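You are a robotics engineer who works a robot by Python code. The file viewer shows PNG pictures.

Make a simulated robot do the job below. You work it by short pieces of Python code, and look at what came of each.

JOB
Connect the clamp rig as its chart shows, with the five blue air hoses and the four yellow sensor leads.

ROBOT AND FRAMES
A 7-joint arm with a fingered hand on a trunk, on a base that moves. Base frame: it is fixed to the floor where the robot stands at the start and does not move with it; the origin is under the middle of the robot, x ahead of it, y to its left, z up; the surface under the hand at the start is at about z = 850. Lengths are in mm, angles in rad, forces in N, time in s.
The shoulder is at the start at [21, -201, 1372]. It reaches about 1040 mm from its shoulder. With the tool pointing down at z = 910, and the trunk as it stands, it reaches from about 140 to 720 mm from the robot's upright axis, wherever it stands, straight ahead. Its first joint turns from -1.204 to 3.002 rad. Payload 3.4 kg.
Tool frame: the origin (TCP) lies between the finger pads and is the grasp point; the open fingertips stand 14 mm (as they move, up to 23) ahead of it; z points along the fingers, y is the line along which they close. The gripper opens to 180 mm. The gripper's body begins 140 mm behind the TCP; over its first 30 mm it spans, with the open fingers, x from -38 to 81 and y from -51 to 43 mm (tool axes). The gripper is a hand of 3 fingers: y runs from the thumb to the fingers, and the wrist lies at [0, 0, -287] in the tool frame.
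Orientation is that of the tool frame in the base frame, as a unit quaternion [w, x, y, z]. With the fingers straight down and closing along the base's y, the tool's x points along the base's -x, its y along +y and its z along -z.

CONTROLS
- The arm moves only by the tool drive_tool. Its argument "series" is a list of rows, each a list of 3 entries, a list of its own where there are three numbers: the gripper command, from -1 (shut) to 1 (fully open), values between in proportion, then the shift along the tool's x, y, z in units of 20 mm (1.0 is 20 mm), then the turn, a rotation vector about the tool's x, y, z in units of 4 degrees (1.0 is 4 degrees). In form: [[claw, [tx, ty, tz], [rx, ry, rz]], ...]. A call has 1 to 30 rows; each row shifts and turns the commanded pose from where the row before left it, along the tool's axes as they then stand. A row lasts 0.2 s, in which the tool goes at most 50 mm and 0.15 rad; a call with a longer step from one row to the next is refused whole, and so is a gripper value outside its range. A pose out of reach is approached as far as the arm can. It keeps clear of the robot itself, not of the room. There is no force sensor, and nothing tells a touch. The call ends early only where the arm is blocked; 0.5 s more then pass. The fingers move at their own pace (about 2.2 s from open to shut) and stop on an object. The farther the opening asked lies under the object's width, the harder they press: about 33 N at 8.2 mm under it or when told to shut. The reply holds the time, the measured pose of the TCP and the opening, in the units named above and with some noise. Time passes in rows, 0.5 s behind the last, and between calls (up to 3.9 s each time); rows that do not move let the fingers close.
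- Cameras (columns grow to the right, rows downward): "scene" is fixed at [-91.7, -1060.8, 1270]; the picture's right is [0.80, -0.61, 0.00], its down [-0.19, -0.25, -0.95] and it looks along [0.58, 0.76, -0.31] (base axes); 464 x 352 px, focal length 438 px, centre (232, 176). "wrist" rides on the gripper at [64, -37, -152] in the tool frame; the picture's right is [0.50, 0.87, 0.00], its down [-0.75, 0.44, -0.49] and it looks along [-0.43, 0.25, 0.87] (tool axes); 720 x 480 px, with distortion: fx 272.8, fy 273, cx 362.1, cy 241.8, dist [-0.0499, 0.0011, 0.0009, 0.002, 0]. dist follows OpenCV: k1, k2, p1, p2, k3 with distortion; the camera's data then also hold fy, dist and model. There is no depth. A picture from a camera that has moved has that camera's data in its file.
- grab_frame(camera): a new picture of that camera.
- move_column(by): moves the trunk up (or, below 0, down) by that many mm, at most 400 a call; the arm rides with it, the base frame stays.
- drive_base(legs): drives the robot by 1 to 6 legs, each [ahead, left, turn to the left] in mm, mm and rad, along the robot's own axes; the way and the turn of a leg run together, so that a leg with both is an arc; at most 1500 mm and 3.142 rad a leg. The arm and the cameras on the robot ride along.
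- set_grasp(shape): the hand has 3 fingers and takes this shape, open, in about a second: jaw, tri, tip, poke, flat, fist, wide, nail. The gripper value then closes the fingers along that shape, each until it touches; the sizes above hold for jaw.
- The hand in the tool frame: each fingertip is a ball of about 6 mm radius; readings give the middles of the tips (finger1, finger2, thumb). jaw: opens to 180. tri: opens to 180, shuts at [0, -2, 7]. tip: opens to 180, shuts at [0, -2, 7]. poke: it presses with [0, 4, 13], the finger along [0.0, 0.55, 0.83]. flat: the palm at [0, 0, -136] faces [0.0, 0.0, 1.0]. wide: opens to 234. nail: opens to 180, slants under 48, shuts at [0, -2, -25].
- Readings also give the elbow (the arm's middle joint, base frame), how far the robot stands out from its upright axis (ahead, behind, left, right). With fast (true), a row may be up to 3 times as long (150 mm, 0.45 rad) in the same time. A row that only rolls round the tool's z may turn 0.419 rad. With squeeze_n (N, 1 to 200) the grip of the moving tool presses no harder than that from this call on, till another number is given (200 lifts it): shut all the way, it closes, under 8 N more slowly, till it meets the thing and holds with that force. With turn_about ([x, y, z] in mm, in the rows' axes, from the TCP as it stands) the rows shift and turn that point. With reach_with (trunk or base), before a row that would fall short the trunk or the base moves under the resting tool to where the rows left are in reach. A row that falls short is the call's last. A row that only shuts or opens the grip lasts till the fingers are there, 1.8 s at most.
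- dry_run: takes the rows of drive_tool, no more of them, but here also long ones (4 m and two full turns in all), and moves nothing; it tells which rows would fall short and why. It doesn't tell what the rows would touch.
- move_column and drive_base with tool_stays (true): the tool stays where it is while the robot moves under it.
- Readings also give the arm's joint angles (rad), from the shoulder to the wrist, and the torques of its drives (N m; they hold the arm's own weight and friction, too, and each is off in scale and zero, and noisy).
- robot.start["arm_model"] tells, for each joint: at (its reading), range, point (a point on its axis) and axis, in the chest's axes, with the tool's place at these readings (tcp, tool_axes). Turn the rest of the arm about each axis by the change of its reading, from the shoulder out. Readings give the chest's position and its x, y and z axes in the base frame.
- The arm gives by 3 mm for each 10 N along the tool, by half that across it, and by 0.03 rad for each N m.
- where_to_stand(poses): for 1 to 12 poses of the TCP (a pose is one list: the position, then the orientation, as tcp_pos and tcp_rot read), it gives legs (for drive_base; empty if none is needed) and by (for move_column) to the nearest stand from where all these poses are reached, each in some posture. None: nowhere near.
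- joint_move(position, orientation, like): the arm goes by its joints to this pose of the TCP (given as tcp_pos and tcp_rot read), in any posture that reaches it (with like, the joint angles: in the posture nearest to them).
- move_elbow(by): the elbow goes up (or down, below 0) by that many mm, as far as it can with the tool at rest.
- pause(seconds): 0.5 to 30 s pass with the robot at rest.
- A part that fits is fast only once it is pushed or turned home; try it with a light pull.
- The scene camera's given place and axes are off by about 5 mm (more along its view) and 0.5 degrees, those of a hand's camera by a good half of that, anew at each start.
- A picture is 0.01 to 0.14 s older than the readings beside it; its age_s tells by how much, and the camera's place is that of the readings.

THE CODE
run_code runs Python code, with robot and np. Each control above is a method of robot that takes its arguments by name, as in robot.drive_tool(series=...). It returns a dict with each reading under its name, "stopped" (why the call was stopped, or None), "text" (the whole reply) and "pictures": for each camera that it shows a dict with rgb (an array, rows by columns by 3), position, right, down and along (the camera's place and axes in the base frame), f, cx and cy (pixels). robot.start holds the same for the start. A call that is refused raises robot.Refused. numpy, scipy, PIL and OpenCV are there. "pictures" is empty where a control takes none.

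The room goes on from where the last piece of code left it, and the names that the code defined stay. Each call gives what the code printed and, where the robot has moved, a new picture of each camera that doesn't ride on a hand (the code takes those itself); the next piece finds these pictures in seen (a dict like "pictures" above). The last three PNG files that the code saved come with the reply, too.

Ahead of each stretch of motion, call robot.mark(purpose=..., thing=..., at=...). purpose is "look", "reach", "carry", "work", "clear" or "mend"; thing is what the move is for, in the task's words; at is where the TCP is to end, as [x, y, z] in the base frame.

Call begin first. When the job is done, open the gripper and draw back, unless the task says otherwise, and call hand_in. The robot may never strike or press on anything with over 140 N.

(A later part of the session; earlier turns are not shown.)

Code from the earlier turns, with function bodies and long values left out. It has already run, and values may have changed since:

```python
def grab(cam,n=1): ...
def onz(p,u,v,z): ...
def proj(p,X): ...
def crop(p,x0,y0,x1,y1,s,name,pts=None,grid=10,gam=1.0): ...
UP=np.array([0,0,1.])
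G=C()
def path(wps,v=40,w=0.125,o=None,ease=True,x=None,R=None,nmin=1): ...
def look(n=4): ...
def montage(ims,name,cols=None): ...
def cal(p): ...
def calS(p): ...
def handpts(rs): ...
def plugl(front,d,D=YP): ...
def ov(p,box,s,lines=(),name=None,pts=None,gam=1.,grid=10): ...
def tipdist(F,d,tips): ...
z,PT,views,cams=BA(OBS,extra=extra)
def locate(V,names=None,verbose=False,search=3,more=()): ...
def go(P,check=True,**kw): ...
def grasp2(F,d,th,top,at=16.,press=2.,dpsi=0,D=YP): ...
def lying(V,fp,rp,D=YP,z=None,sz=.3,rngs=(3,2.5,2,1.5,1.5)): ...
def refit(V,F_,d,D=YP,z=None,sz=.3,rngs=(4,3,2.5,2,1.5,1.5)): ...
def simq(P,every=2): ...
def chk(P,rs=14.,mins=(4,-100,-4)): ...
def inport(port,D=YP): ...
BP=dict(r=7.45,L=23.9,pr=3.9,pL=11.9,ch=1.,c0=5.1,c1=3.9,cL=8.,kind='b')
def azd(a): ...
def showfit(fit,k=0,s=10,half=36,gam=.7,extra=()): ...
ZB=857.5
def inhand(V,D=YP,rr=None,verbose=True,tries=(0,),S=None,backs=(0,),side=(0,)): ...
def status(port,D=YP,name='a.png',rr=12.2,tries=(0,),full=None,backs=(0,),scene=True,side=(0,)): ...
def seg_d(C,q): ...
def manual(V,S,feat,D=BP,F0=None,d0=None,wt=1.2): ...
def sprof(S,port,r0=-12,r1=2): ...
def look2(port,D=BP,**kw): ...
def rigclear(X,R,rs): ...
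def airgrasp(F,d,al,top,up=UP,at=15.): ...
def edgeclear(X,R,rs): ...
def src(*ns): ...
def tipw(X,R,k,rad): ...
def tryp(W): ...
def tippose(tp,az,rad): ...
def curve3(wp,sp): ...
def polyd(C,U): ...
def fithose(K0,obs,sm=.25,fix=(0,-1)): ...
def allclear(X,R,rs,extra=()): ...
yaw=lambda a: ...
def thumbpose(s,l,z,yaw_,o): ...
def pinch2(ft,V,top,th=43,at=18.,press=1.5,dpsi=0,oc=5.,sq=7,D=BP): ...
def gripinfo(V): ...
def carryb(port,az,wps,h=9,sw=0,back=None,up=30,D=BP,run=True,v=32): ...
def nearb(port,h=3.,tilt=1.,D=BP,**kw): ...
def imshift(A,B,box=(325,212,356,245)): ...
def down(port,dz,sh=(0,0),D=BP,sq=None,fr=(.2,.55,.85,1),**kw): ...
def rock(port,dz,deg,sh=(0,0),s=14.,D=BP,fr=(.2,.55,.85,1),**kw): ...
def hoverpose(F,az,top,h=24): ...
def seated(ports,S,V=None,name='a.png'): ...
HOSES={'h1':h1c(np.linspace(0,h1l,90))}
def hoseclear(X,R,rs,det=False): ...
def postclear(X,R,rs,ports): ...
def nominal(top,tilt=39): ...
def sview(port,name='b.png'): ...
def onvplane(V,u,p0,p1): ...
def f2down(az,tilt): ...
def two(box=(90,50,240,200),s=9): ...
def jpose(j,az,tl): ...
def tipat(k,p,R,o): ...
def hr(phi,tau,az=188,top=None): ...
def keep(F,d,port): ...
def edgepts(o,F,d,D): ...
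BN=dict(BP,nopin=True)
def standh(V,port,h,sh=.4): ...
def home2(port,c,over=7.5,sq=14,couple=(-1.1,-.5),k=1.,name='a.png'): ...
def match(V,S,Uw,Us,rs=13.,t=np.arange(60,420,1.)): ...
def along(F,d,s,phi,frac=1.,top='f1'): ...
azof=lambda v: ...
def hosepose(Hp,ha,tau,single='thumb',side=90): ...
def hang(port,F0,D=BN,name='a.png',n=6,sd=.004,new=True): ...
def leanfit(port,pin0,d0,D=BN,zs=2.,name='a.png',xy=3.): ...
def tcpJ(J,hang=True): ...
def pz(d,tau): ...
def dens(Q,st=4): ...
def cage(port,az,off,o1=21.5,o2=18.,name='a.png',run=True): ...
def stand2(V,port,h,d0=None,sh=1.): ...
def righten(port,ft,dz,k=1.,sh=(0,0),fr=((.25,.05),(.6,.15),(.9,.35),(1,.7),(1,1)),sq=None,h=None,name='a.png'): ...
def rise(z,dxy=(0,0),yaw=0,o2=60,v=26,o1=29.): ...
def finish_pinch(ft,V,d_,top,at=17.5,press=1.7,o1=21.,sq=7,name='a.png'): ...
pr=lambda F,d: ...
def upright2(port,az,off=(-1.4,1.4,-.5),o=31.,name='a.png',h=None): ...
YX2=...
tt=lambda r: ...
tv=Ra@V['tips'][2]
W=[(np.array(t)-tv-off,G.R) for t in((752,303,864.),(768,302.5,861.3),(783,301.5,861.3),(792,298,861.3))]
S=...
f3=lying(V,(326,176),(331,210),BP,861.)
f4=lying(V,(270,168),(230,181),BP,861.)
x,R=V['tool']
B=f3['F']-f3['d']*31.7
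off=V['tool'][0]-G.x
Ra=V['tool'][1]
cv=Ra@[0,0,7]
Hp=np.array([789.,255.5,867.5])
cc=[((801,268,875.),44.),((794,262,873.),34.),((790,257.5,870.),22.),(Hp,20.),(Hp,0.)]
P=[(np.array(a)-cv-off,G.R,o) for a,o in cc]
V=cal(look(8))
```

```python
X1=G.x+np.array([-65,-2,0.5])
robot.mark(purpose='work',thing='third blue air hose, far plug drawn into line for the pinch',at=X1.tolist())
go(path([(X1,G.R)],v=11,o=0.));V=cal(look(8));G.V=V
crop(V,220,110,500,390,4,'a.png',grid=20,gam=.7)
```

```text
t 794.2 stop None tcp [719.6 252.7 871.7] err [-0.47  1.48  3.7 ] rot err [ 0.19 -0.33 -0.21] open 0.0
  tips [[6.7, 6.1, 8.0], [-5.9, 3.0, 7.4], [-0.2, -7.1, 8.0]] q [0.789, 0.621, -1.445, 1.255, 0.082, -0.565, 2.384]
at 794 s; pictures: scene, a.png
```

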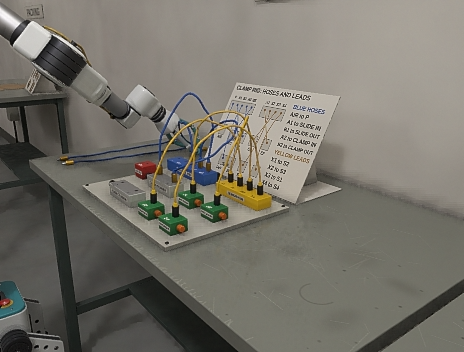

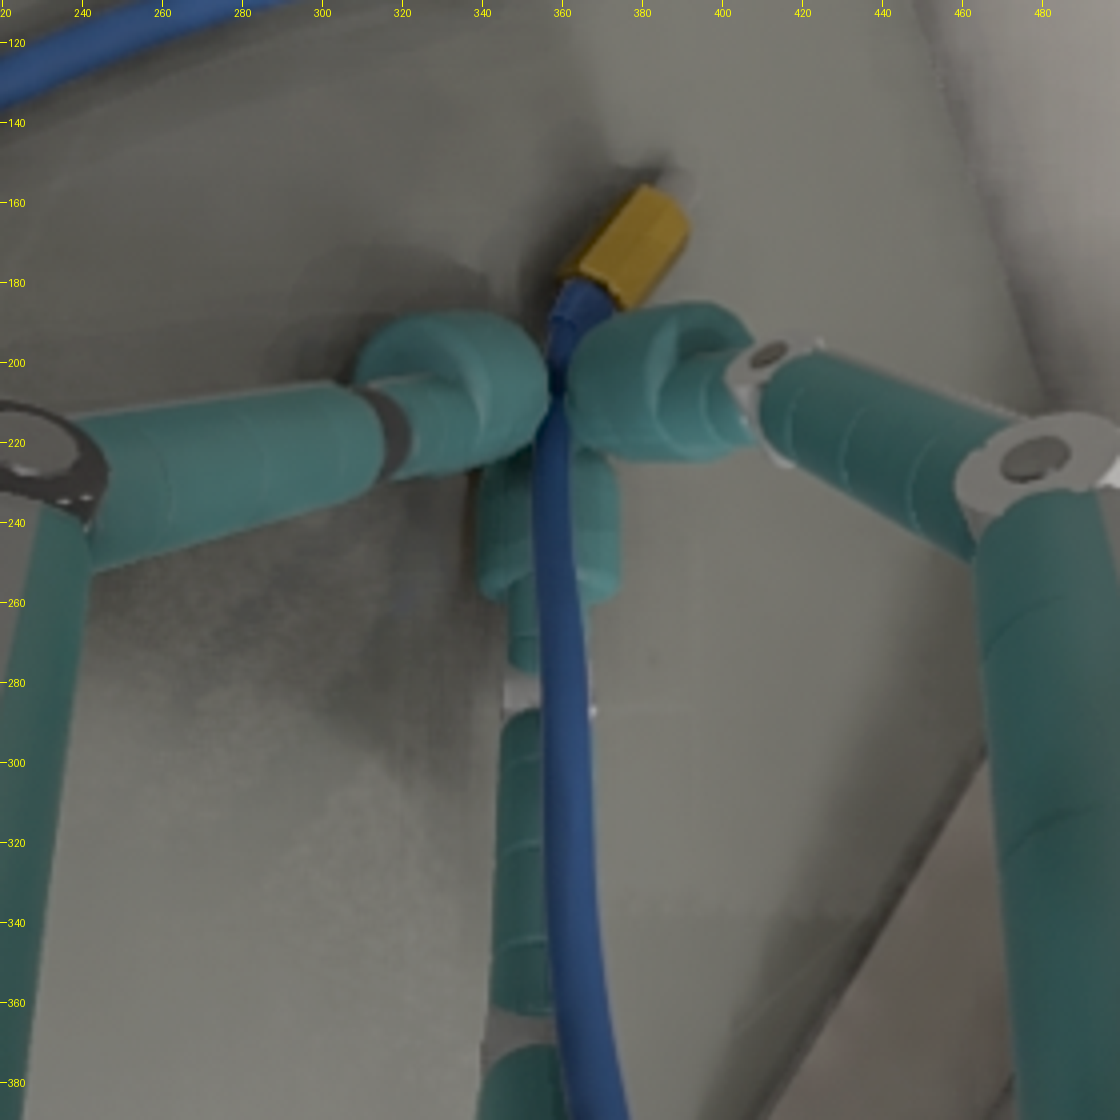

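```python
f3=lying(V,(385,163),(369,180),BP,ZB)
f3z=refit(V,f3['F'],f3['d'],BP,ZB,sz=5,rngs=(2,1.5,1.5))
showfit(f3,s=10,half=36).save('a.png');x,R=V['tool'];print([(x+R@t).round(1) for t in V['tips']],f3['F']-f3['d']*31.7,x-G.x)
```

```text
F [778.77 266.23 852.65] az 13.1 dz 0.02 sd [1.29 0.29 1.12 0.01 0.02] rms 0.79 [66]
F [779.46 266.07 852.  ] az 13.2 dz 0.03 sd [1.28 0.29 1.11 0.01 0.02] rms 0.23 [66]
[array([730.2, 251.2, 873.1]), array([721.8, 246.7, 864.3]), array([720.9, 258.3, 863.9])] [747.91 259.03 851.92] [-1.87  0.7   4.01]
at 794 s; pictures: a.png
```

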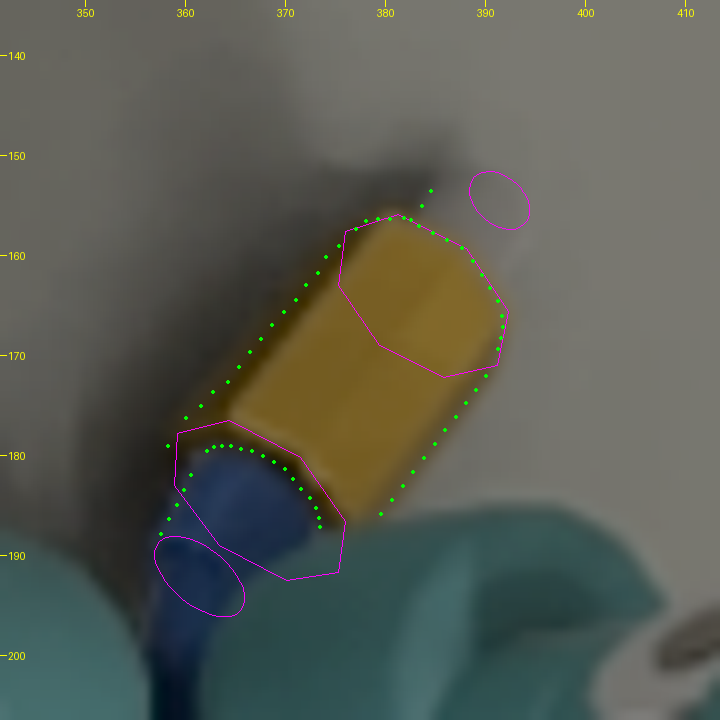

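```python
f3=refit(V,f3['F']+(f3['F']-V['position'])*(ZB-f3['F'][2])/(f3['F'][2]-V['position'][2]),f3['d'],BP,ZB,sz=.03,rngs=(2,1.5,1.5))
off=V['tool'][0]-G.x
Xg,Rg=grasp2(f3['F']*[1,1,0]+[0,0,ZB],azd(11),43,'f1',17.5,0.,0,BP);Xg=Xg-off
X1=Xg-azd(11)*11+UP*3.5;print(G.x,X1,Xg)
P=[(G.x+UP*1.,G.R,31.)]+path([(X1,Rg)],v=8,o=31.,x=G.x+UP*1.)
robot.mark(purpose='reach',thing='third blue air hose, far plug',at=Xg.tolist())
go(P,squeeze_n=7);V=cal(look(8));G.V=V
crop(V,260,130,460,330,5,'a.png',grid=20,gam=.7)
```

```text
F [773.41 267.44 857.5 ] az 12.4 dz -0.02 sd [0.18 0.1  0.03 0.01 0.01] rms 0.31 [63]
[720.07 251.22 868.  ] [746.84 261.21 866.75] [757.64 263.31 863.25]
t 795.8 stop None tcp [744.3 261.5 871.4] err [-2.54  0.29  4.65] rot err [ 0.2  -0.52  0.23] open 32.4
  tips [[19.1, 11.3, 6.2], [-18.6, 11.6, 6.6], [0.6, -22.7, 7.5]] q [0.859, 0.579, -1.518, 1.134, 0.169, -0.426, 2.299]
at 796 s; pictures: scene, a.png
```

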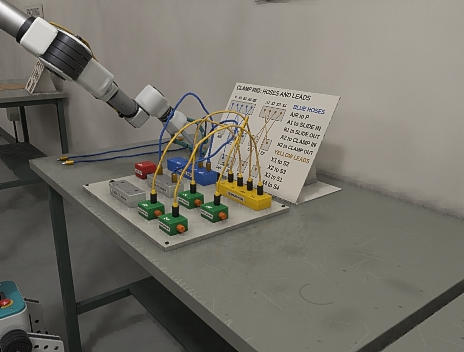

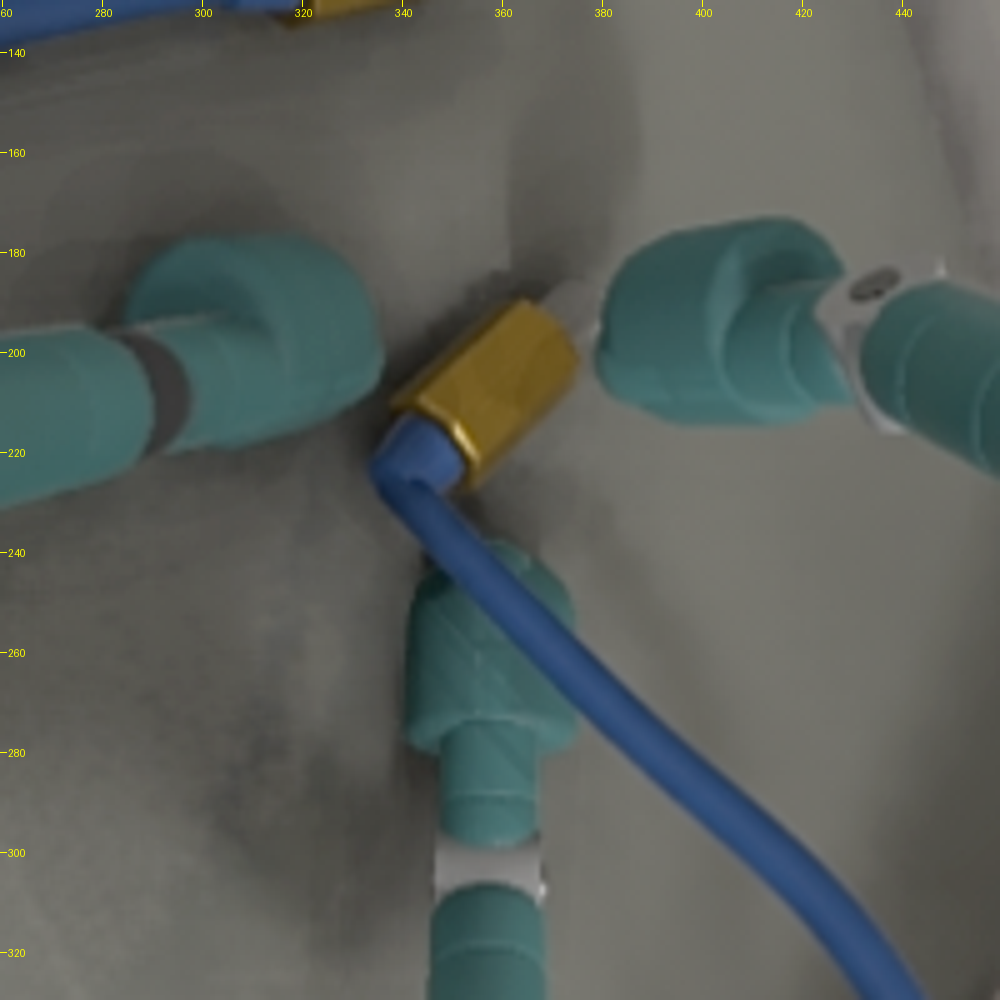

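```python
f3=lying(V,(368,197),(346,218),BP,ZB,sz=.03)
f3z=refit(V,f3['F'],f3['d'],BP,ZB,sz=5,rngs=(2,1.5,1.5))
showfit(f3,s=10,half=36).save('a.png');x,R=V['tool'];T=[(x+R@t) for t in V['tips']];print(np.round(T,1),f3['F']-f3['d']*31.7,x-G.x,tipdist(f3['F'],f3['d'],T)[:2])
```

```text
F [770.34 266.14 857.5 ] az 9.8 dz -0.01 sd [0.16 0.09 0.03 0.   0.01] rms 0.28 [77]
F [772.75 265.47 854.82] az 10.4 dz 0.01 sd [0.73 0.22 0.77 0.   0.01] rms 0.25 [78]
[[763.5 264.5 883.5]
 [746.  241.7 859.2]
 [738.7 280.3 858.3]] [739.11 260.73 857.92] [-2.55 -0.2   4.54] (array([ -7.33, -28.23, -28.78]), array([25.89, 19.99, 19.36]))
at 796 s; pictures: a.png
```

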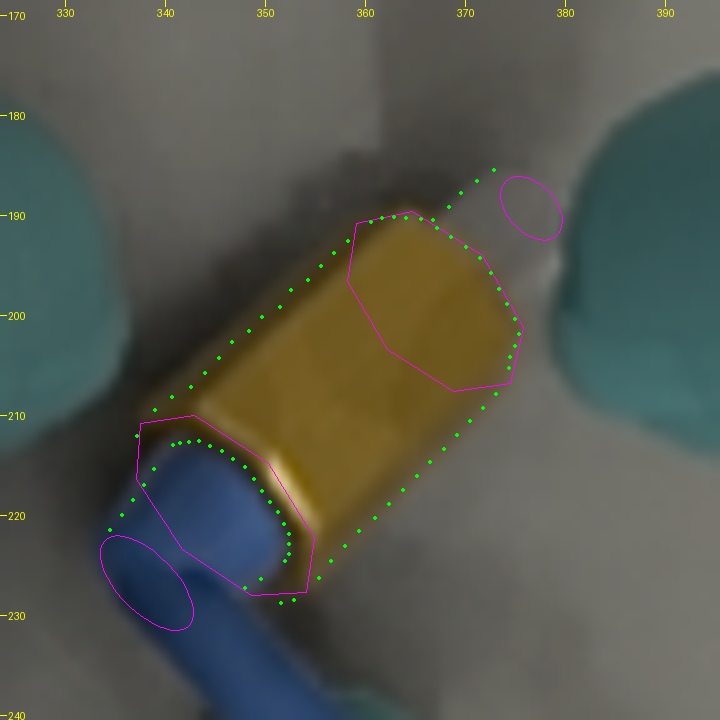

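```python
f3['F']=np.array([771.8,265.7,ZB])
V=finish_pinch(f3,V,azd(10),'f1',at=15.,press=3.2)
print(tipdist(G.F,G.d,V['tips'])[:2],np.linalg.norm(V['tips'][1]-V['tips'][2]))
```

```text
move [12.27  2.01 -7.24]
t 797.3 stop None tcp [758.7 264.  865.3] err [-0.41  0.79  5.79] rot err [ 0.21 -0.74  0.19] open 21.4
  tips [[7.9, 4.4, 5.3], [-10.5, 7.2, 5.7], [0.0, -13.1, 4.9]] q [0.86, 0.531, -1.51, 1.056, 0.182, -0.407, 2.29]
locate [] rms px 0.00 tool-cmd [-2.67 -0.15  7.71] [ 0.28 -0.67  0.16]
F [ 5.07  3.52 21.65] d [0.58 0.31 0.75] tilt 41.2 rms 0.21 [33] [-10.38 -19.94 -20.66] [12.97 10.62 12.46]
tip radii [ 9.  12.7 13.1] plug at tip plane: along top -6.7 side 1.0
(array([-10.38, -19.94, -20.66]), array([12.97, 10.62, 12.46])) 22.868755978408622
at 797 s; pictures: scene, a.png
```

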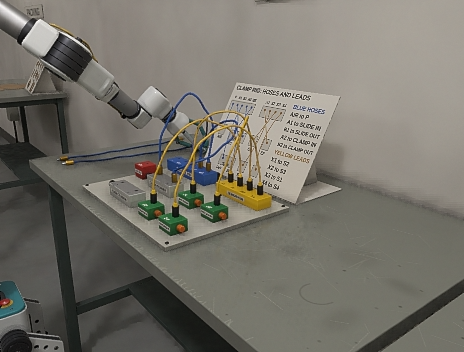

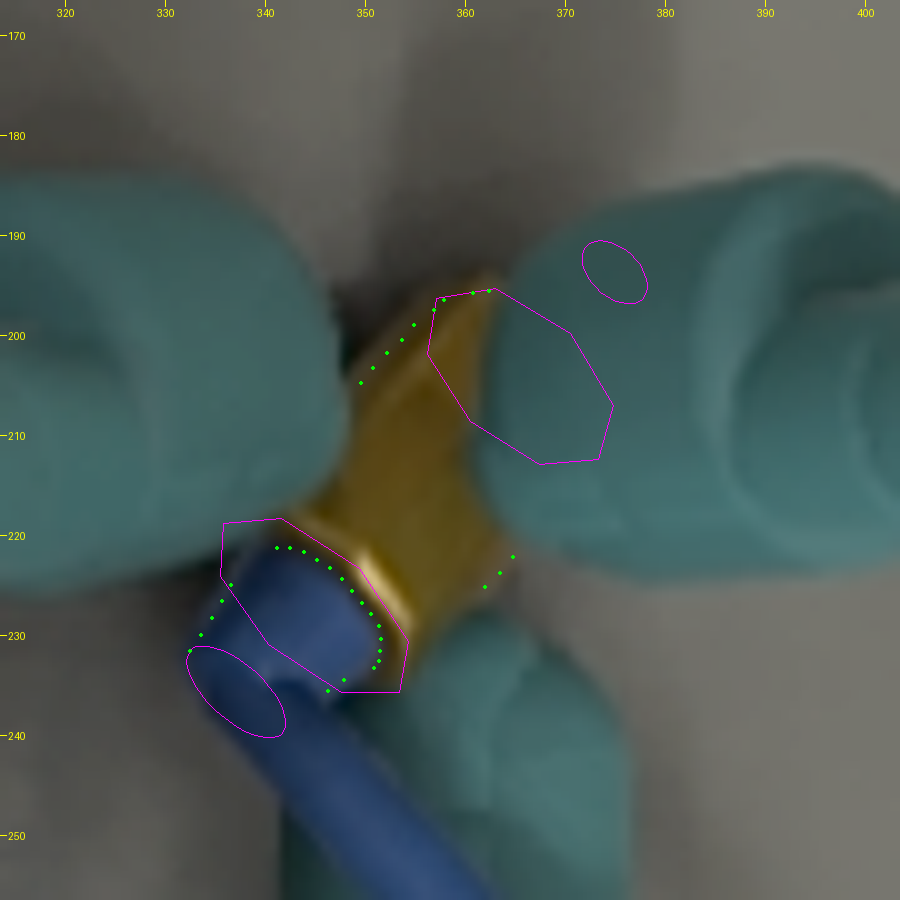

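```python
bt=G.F-G.d*31.7
def tb(b,R):return np.array(b,float)-R@bt
Ws=[((722,280,950),hr(12,40,190)),((605,300,1085),hr(16,20,195)),((432,228,1185),hr(24,4,30)),((306,77,1198),hr(34,14,35)),((268,-66,1163),hr(42,22,42)),((278,-72,1060),hr(44,33,44))]
W=[(tb(b,R),R) for b,R in Ws]
hs=HOSES.pop('h3')
carryb('SO',44,W,h=10,back=(-.35,-.15),up=26,run=False,v=34)
Bb=PT['B1']+UP*32
for x,R,o in G.P[2::2]:print(x.round(),round(np.linalg.norm(x+R@bt-Bb)),hoseclear(x,R,12),round(float((np.linalg.norm((handpts(12.)[:,:3]@R.T+x)[:,None]-YX2[None],axis=2)-handpts(12.)[:,3:4]).min())))
x,R,o=G.P[-1];print(rigclear(x-UP*14,R,12),hoseclear(x-UP*14,R,12),postclear(x-UP*14,R,12,['CO','CI']))
simq(G.P,3)
```

```text
rows 36 min clearance chart/rig/table [99.94 21.64 -3.28] [ 2 35  0]
every row is in reach
[752. 260. 881.] 313 {'h1': [296, 250, 299, 230, 325], 'h2': [325, 286, 337, 210, 345]} 393
[743. 276. 928.] 315 {'h1': [325, 270, 324, 264, 357], 'h2': [338, 299, 341, 236, 357]} 420
[721. 290. 985.] 318 {'h1': [358, 286, 354, 299, 394], 'h2': [348, 301, 345, 270, 372]} 453
[ 678.  300. 1037.] 322 {'h1': [364, 303, 362, 335, 429], 'h2': [354, 298, 351, 293, 386]} 463
[ 626.  305. 1082.] 332 {'h1': [366, 323, 366, 370, 460], 'h2': [363, 289, 361, 306, 401]} 469
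[ 574.  298. 1120.] 341 {'h1': [366, 333, 367, 398, 483], 'h2': [341, 283, 340, 318, 411]} 467
[ 517.  276. 1155.] 349 {'h1': [360, 338, 364, 418, 497], 'h2': [312, 273, 313, 324, 413]} 453
[ 461.  246. 1178.] 358 {'h1': [355, 342, 362, 428, 500], 'h2': [286, 257, 290, 324, 406]} 433
[ 412.  210. 1186.] 361 {'h1': [347, 340, 357, 425, 491], 'h2': [262, 242, 269, 315, 391]} 401
[ 364.  160. 1190.] 365 {'h1': [338, 335, 351, 417, 477], 'h2': [237, 226, 248, 302, 370]} 360
[ 325.  104. 1192.] 373 {'h1': [332, 329, 343, 405, 459], 'h2': [219, 217, 233, 288, 347]} 318
[ 300.   38. 1188.] 378 {'h1': [305, 304, 317, 385, 434], 'h2': [203, 208, 222, 267, 318]} 271
[ 281.  -35. 1171.] 383 {'h1': [274, 278, 289, 356, 401], 'h2': [187, 209, 218, 242, 283]} 217
[ 277.  -59. 1139.] 370 {'h1': [245, 251, 262, 322, 369], 'h2': [169, 199, 208, 209, 251]} 184
[ 283.  -63. 1065.] 328 {'h1': [182, 193, 206, 256, 301], 'h2': [116, 165, 177, 141, 192]} 139
[ 307.  -40. 1010.] 279 {'h1': [142, 146, 164, 207, 262], 'h2': [80, 103, 142, 90, 154]} 137
[329. -13. 956.] 241 {'h1': [127, 109, 141, 171, 238], 'h2': [71, 55, 112, 66, 144]} 156
[ 43.7 136.5   9.   43.   43.2] {'h1': [127, 97, 139, 157, 229], 'h2': [68, 48, 109, 53, 138]} [64, 94]
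0 [ 0.87  0.53 -1.52  1.04  0.22 -0.4   2.26] 0.0 0.0 [ 248.   95. 1213.] [ 551.  226. 1059.]
3 [ 0.92  0.6  -1.53  1.2   0.32 -0.51  2.2 ] 0.0 0.0 [ 248.   72. 1233.] [ 548.  230. 1098.]
6 [ 1.13  0.69 -1.58  1.52  0.69 -0.84  2.  ] 0.0 0.0 [ 269.   44. 1300.] [ 554.  258. 1217.]
9 [ 1.28  0.76 -1.55  1.77  1.   -1.15  1.91] 0.0 0.0 [ 271.   21. 1353.] [ 534.  276. 1321.]
12 [ 1.41  0.82 -1.5   1.93  1.27 -1.41  1.86] 0.0 0.0 [ 265.    4. 1394.] [ 509.  280. 1399.]
15 [ 1.53  0.92 -1.48  2.06  1.54 -1.61  1.81] 0.0 0.0 [ 242.  -23. 1431.] [ 476.  260. 1456.]
18 [ 1.62  1.05 -1.51  2.18  1.71 -1.73  1.74] 0.0 0.0 [ 202.  -55. 1449.] [ 439.  226. 1471.]
21 [ 1.68  1.26 -1.55  2.3   1.76 -1.81  1.57] 0.0 0.0 [ 128.  -95. 1453.] [ 390.  163. 1473.]
24 [ 1.69  1.46 -1.6   2.31  1.71 -1.91  1.28] 0.0 0.0 [  58. -117. 1446.] [ 364.   87. 1464.]
27 [ 1.62  1.57 -1.66  2.22  1.52 -1.91  0.98] 0.0 0.0 [  15. -124. 1436.] [ 356.   16. 1426.]
30 [ 1.45  1.41 -1.81  2.1   1.35 -1.82  1.02] 0.0 0.0 [  75. -113. 1419.] [ 391.   41. 1310.]
33 [ 1.34  1.09 -1.9   1.88  1.33 -1.78  1.15] 0.0 0.0 [ 178.  -66. 1380.] [ 450.  113. 1207.]
35 [ 1.27  1.   -1.94  1.77  1.3  -1.72  1.16] 0.0 0.0 [ 201.  -46. 1358.] [ 458.  125. 1156.]
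at 797 s; pictures: scene
```

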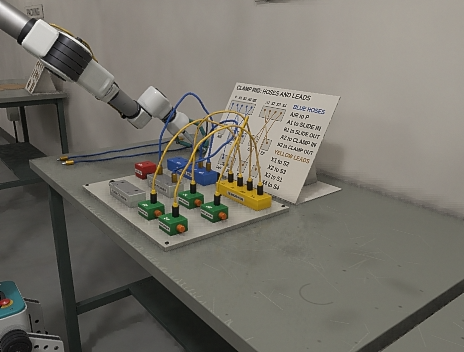

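```python
P0=[(G.x+np.r_[np.array((-.35,-.15))*hh,hh],G.R,G.o) for hh in(4,11,21)]
P=P0+path(W[:5],v=35,w=.13,o=G.o,x=P0[-1][0])
if chk(P):
    robot.mark(purpose='carry',thing=G.thing+' to SLIDE OUT',at=[329,-13,945])
    go(P);V,S=two((60,20,260,220),6.5);f=inhand(V,BP,tries=(0,-6,6),side=(0,-6,6));G.F,G.d=f['F'],f['d'];gripinfo(V)
```

```text
rows 28 min clearance chart/rig/table [ 99.94 113.47  -3.28] [2 0 0]
every row is in reach
t 803.5 stop None tcp [ 271.6  -58.  1151.7] err [-5.05 -1.54 -3.74] rot err [ 0.49 -0.48  0.03] open 14.7
  tips [[5.5, 3.8, 4.7], [-9.6, 8.8, 5.8], [0.2, -12.9, 6.7]] q [1.546, 1.58, -1.599, 2.257, 1.513, -1.906, 0.997]
Traceback (most recent call last):
  File "code497", line 5, in <module>
    go(P);V,S=two((60,20,260,220),6.5);f=inhand(V,BP,tries=(0,-6,6),side=(0,-6,6));G.F,G.d=f['F'],f['d'];gripinfo(V)
              ~~~^^^^^^^^^^^^^^^^^^^^^
  File "code302", line 7, in two
    crop(V,0,0,720,480,2,'a.png',grid=50,gam=.8);crop(S,*box,s,'b.png',grid=10,gam=.8);return V,S
                                                 ~~~~^^^^^^^^^^^^^^^^^^^^^^^^^^^^^^^^^
  File "code2", line 32, in crop
    im=Image.fromarray(a).crop((x0,y0,x1,y1)).resize(((x1-x0)*s,(y1-y0)*s),Image.BICUBIC)
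TypeError: 'float' object cannot be interpreted as an integer
at 804 s; pictures: scene, a.png
```

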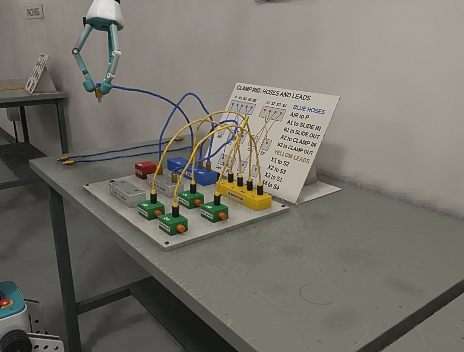

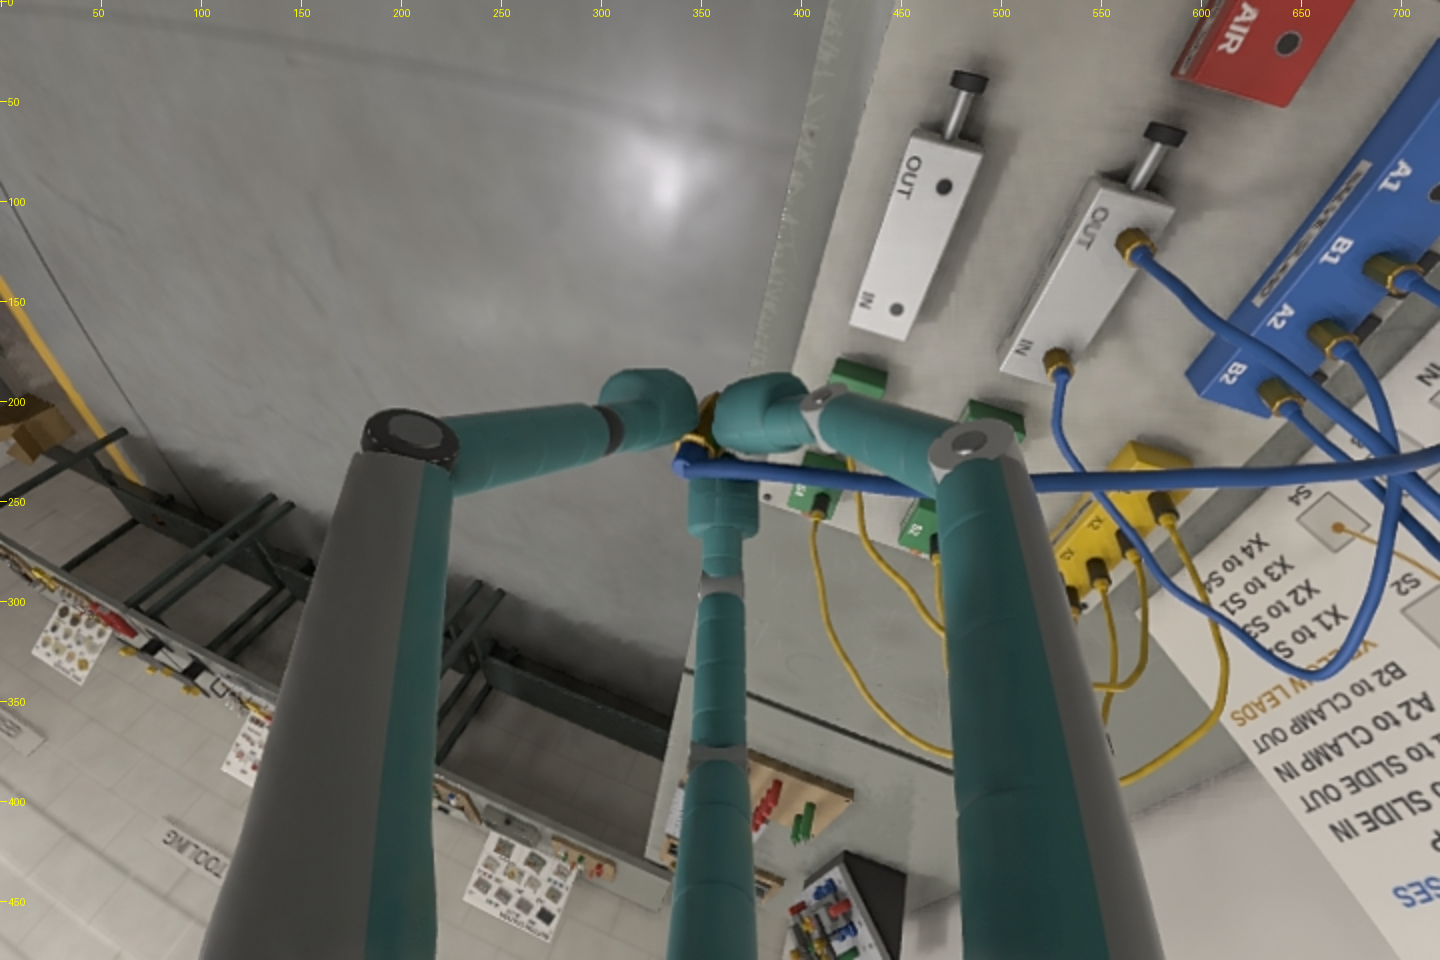

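```python
V=locate(cal(look(8)));S=calS(grab('scene',32));G.V=V
f=inhand(V,BP,tries=(0,-6,6,12),side=(0,-6,6),S=S,backs=(0,2));print(f['pin1']);G.F,G.d=f['F'],f['d'];gripinfo(V)
x,R=V['tool'];u=proj(S,x)[0].round()
montage([showfit(f,s=9,half=40),ov(S,(u[0]-15,u[1]-12,u[0]+15,u[1]+18),24,plugl(x+R@f['F'],R@f['d'],BP),gam=.8,grid=5)],'a.png');crop(S,70,60,250,200,7,'b.png',grid=10,gam=.8)
print(np.linalg.norm(V['tips'][1]-V['tips'][2]))
```

```text
locate ['SI', 'SO', 'AIR'] rms px 0.06 tool-cmd [-6.38 -0.8  -2.34] [ 0.45 -0.55  0.14]
F [ 2.51  2.08 24.46] d [0.45 0.2  0.87] tilt 29.7 rms 0.3 [33, 67] [-15.46 -20.29 -19.54] [12.78 11.32 12.78]
[ 267.2   -57.93 1118.84]
tip radii [ 6.7 13.  12.9] plug at tip plane: along top -6.7 side 1.5
23.827295272439127
at 804 s; pictures: a.png, b.png
```

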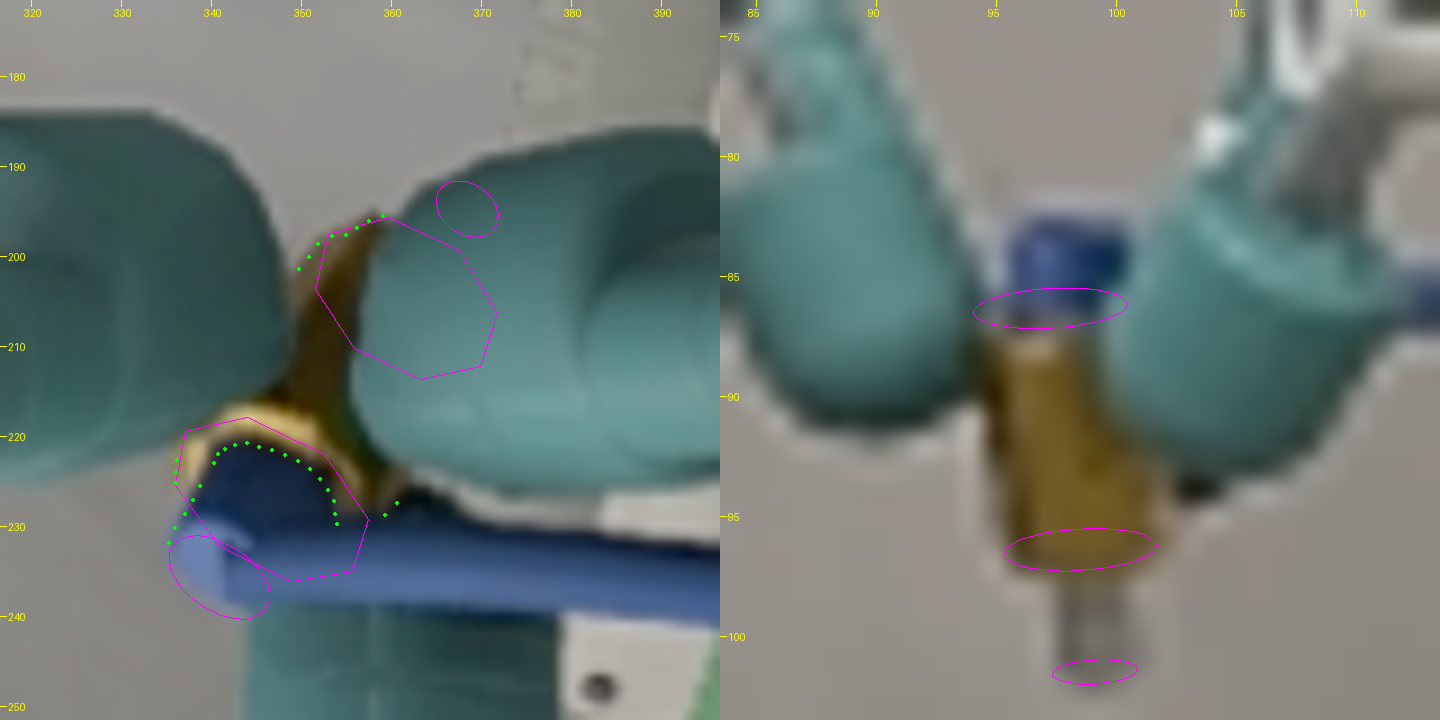

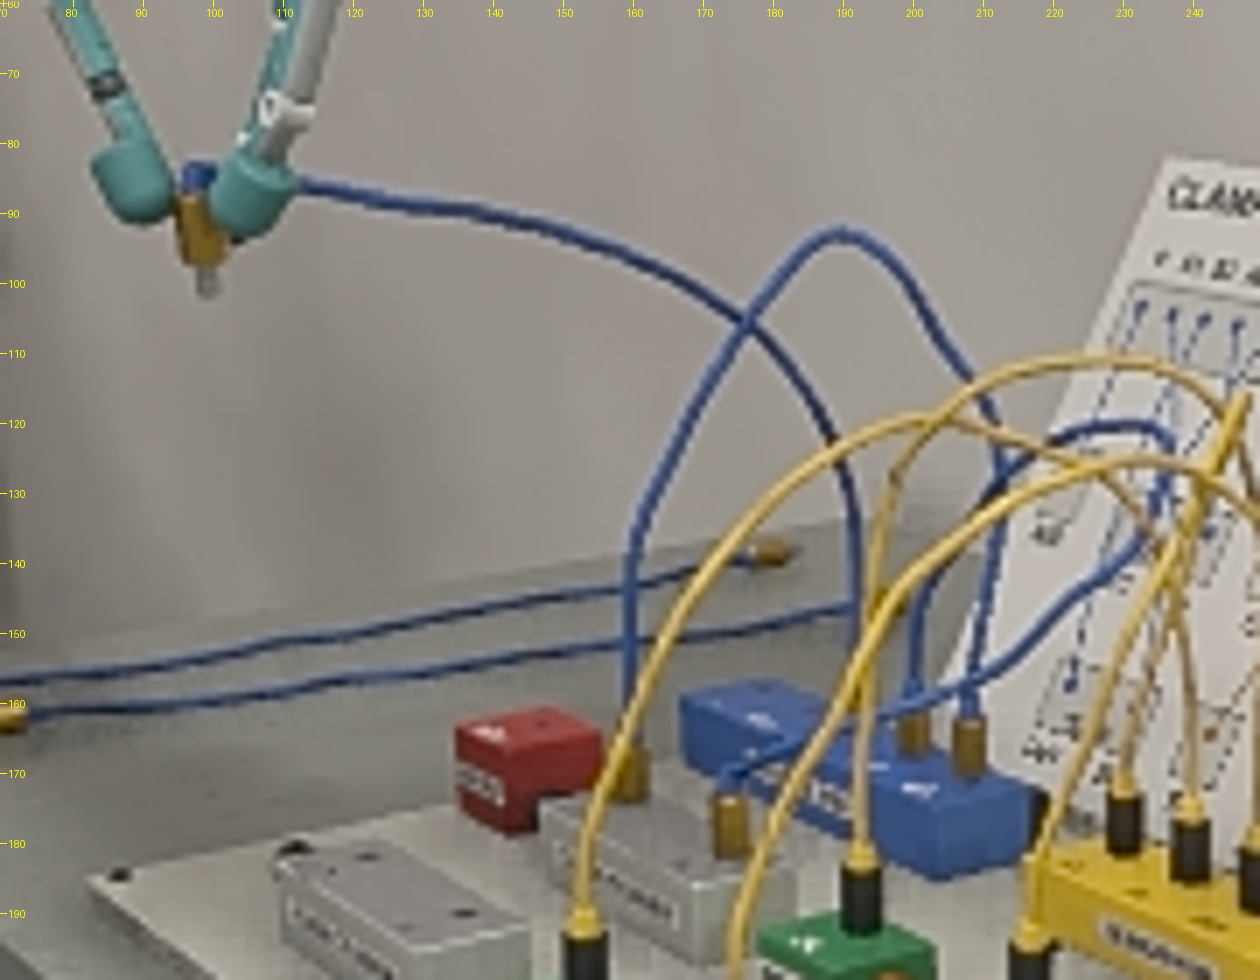

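```python
bt=G.F-G.d*31.7
R_=hr(44,27,44)
carryb('SO',46,[(tb((280,-72,1060),R_),R_)],h=10,back=None,up=26,v=28)
```

```text
rows 10 min clearance chart/rig/table [273.7   25.62  72.12] [9 9 9]
every row is in reach
t 806.1 stop None tcp [325.8 -12.7 939.4] err [-1.77  0.12 -2.61] rot err [ 0.39 -0.53 -0.04] open 14.7
  tips [[5.5, 3.8, 4.7], [-9.6, 8.8, 5.8], [0.2, -12.9, 6.7]] q [1.3, 1.168, -1.936, 1.977, 1.196, -1.576, 1.168]
locate ['AIR'] rms px 0.02 tool-cmd [-2.37  1.49 -1.05] [ 0.3  -0.47  0.  ]
F [ 2.58  2.16 24.02] d [0.45 0.21 0.87] tilt 29.7 rms 0.28 [31, 61] [-15.14 -19.88 -19.3 ] [12.47 11.37 12.65]
pin-port [-1.81  1.82  9.21] (wrist only [-2.44  1.27  8.7 ] ) dir [ 0.01  0.   -1.  ]
tip radii [ 6.7 13.  12.9] plug at tip plane: along top -6.3 side 1.4
at 806 s; pictures: scene, a.png, b.png
```

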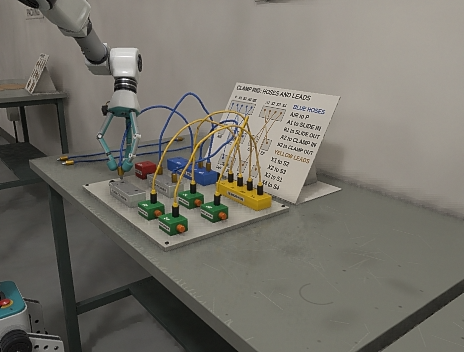

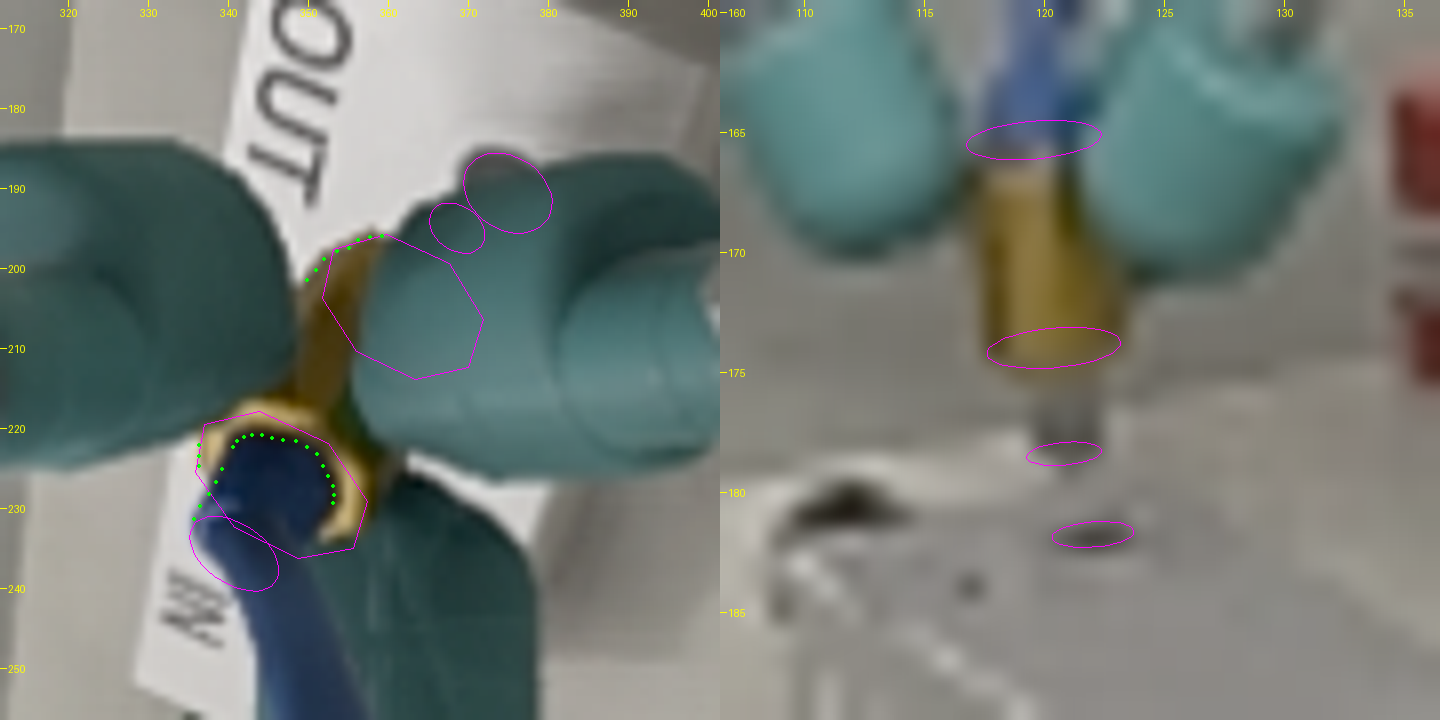

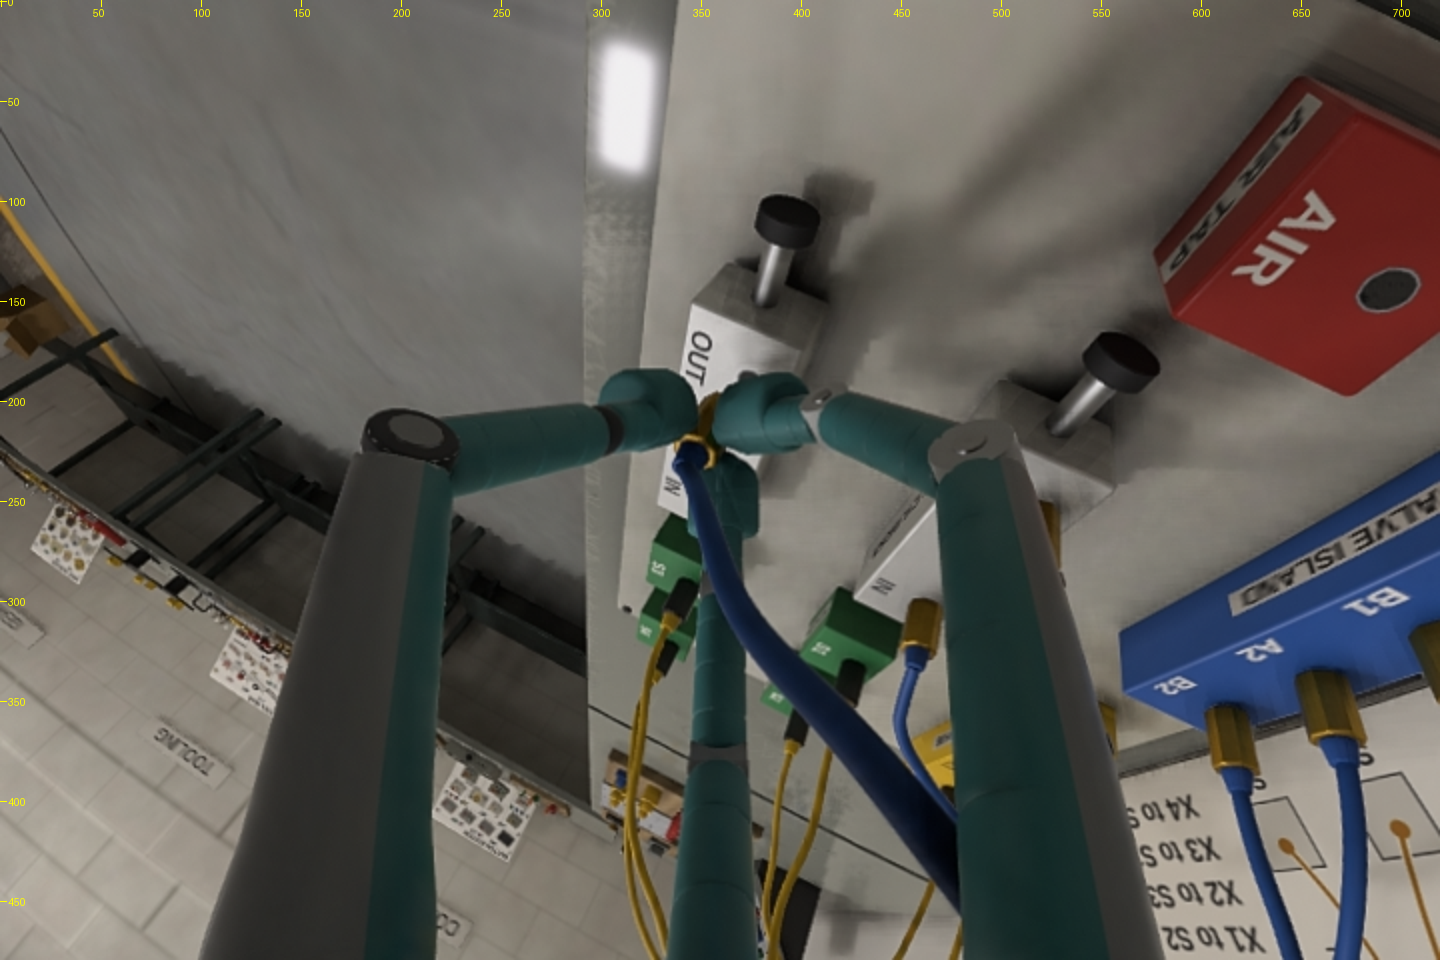

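```python
nearb('SO',3.5,1.,side=(0,-5,5));sview('SO')
```

```text
t 807.1 stop None tcp [328.7 -14.1 934.6] err [-1.15  0.52 -1.63] rot err [ 0.5  -0.62  0.04] open 14.7
  tips [[5.5, 3.8, 4.7], [-9.6, 8.8, 5.8], [0.2, -12.9, 6.7]] q [1.292, 1.15, -1.934, 1.946, 1.204, -1.569, 1.152]
locate ['AIR'] rms px 0.02 tool-cmd [-2.44  1.89 -1.51] [ 0.35 -0.58 -0.06]
F [ 2.98  2.23 23.59] d [0.46 0.22 0.86] tilt 30.4 rms 0.28 [30, 56] [-14.8  -19.69 -19.1 ] [12.11 11.41 12.54]
pin-port [0.35 1.07 3.21] (wrist only [-0.49  0.04  2.71] ) dir [ 0.01  0.01 -1.  ]
tip radii [ 6.7 13.  12.9] plug at tip plane: along top -6.0 side 1.3
at 807 s; pictures: scene, a.png, b.png
```

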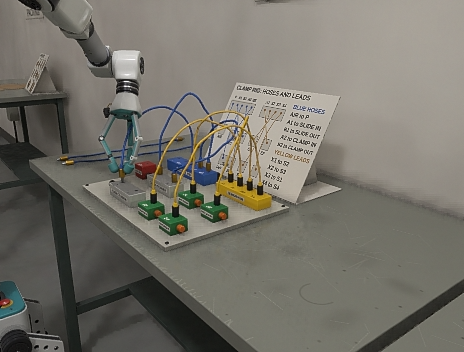

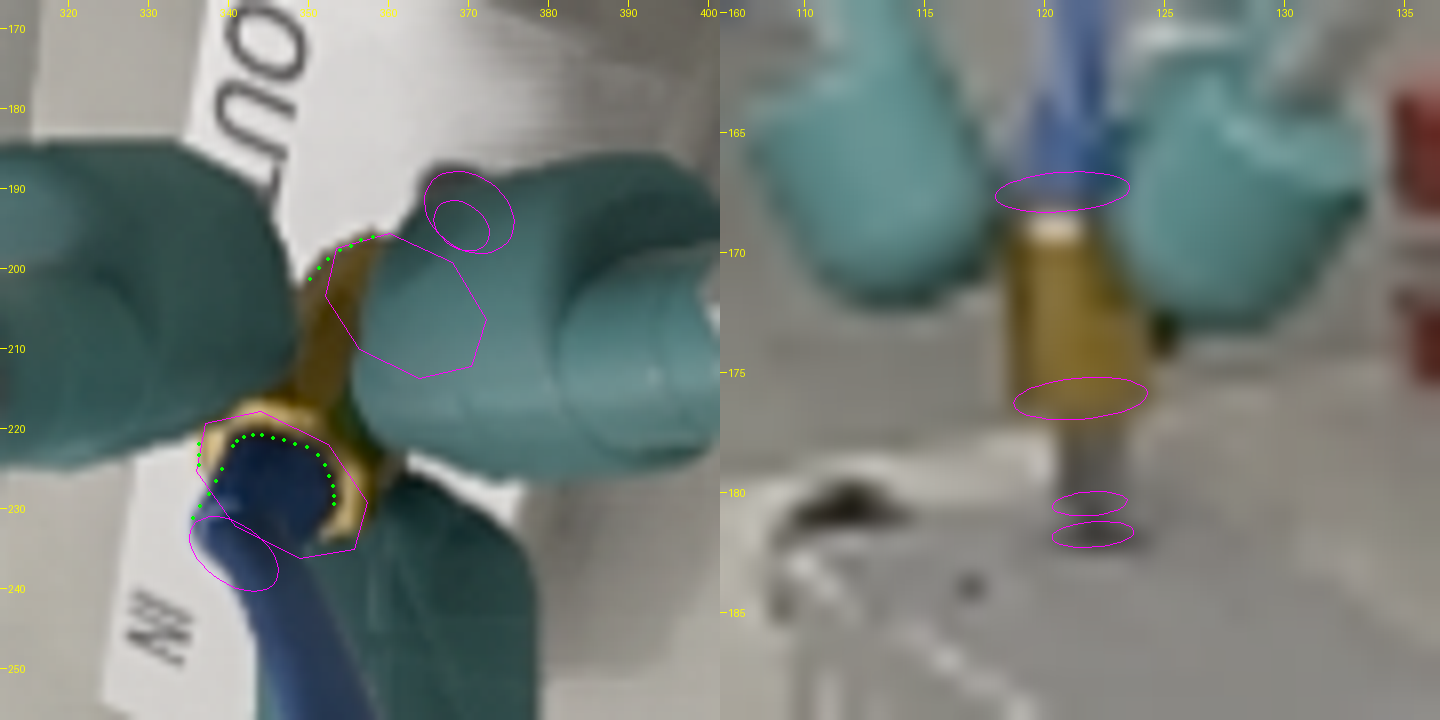

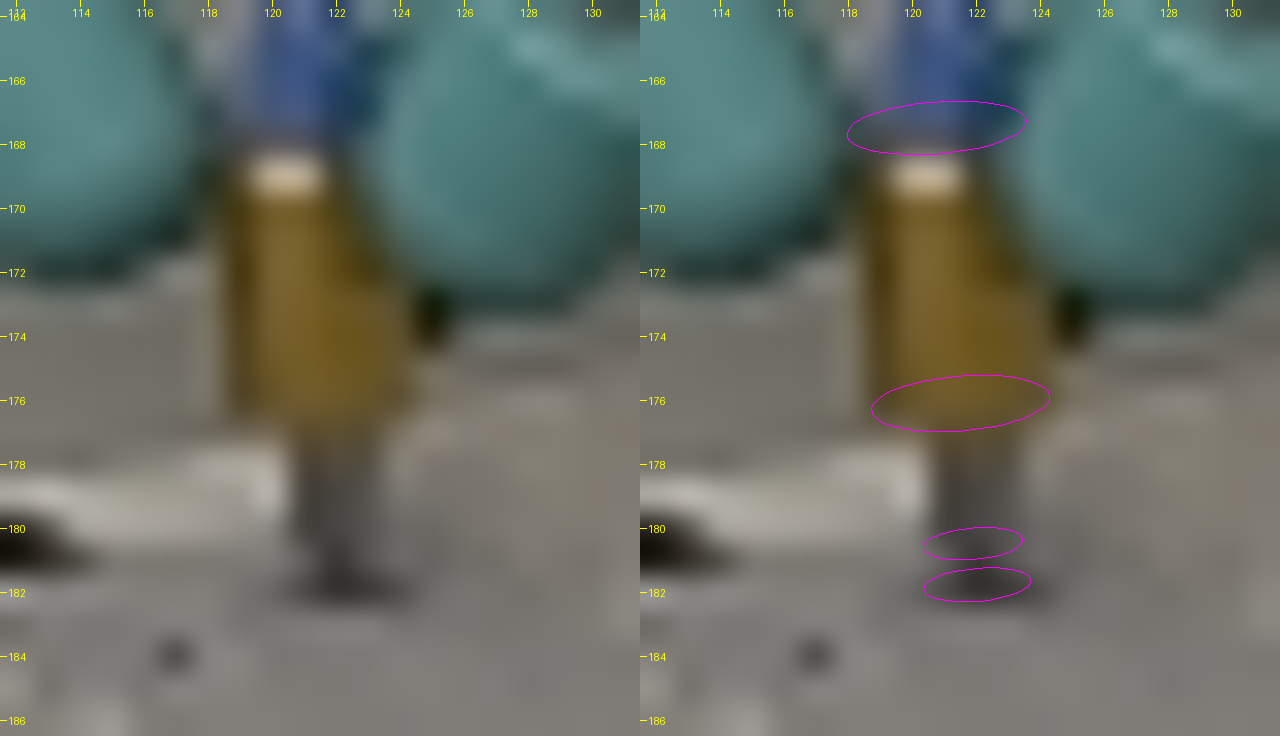

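```python
down('SO',5.2,sh=(.2,-.6),D=BN,scene=False);inport('SO',BN);gripinfo(G.V)
```

```text
t 808.2 stop None tcp [328.4 -15.9 930.3] err [-1.65 -0.68 -0.73] rot err [ 0.5  -0.62  0.04] open 14.8
  tips [[5.6, 3.1, 3.9], [-9.6, 8.8, 5.8], [0.2, -12.9, 6.7]] q [1.283, 1.145, -1.936, 1.936, 1.199, -1.56, 1.15]
locate ['AIR'] rms px 0.03 tool-cmd [-1.81  1.46 -1.33] [ 0.24 -0.56  0.05]
F [ 2.99  1.62 24.07] d [0.48 0.19 0.86] tilt 31.1 rms 0.42 [35] [-15.72 -20.34 -18.95] [12.98 11.4  12.7 ]
pin-port [ 0.22  0.33 -2.08] (wrist only [ 0.22  0.33 -2.08] ) dir [-0.01  0.04 -1.  ]
tip radii [ 6.4 13.  12.9] plug at tip plane: along top -6.8 side 1.5
deflection change [ 0.6 -0.4  0.2] plug shift px [-0.4  0.4]
in port: pin [ 0.07  0.05 -2.33] dir [-0.01  0.04 -1.  ] [35] 0.43 (array([-15.98, -20.61, -19.16]), array([13.26, 11.32, 12.87]))
tip radii [ 6.4 13.  12.9] plug at tip plane: along top -7.1 side 1.6
at 808 s; pictures: scene, a.png, b.png
```

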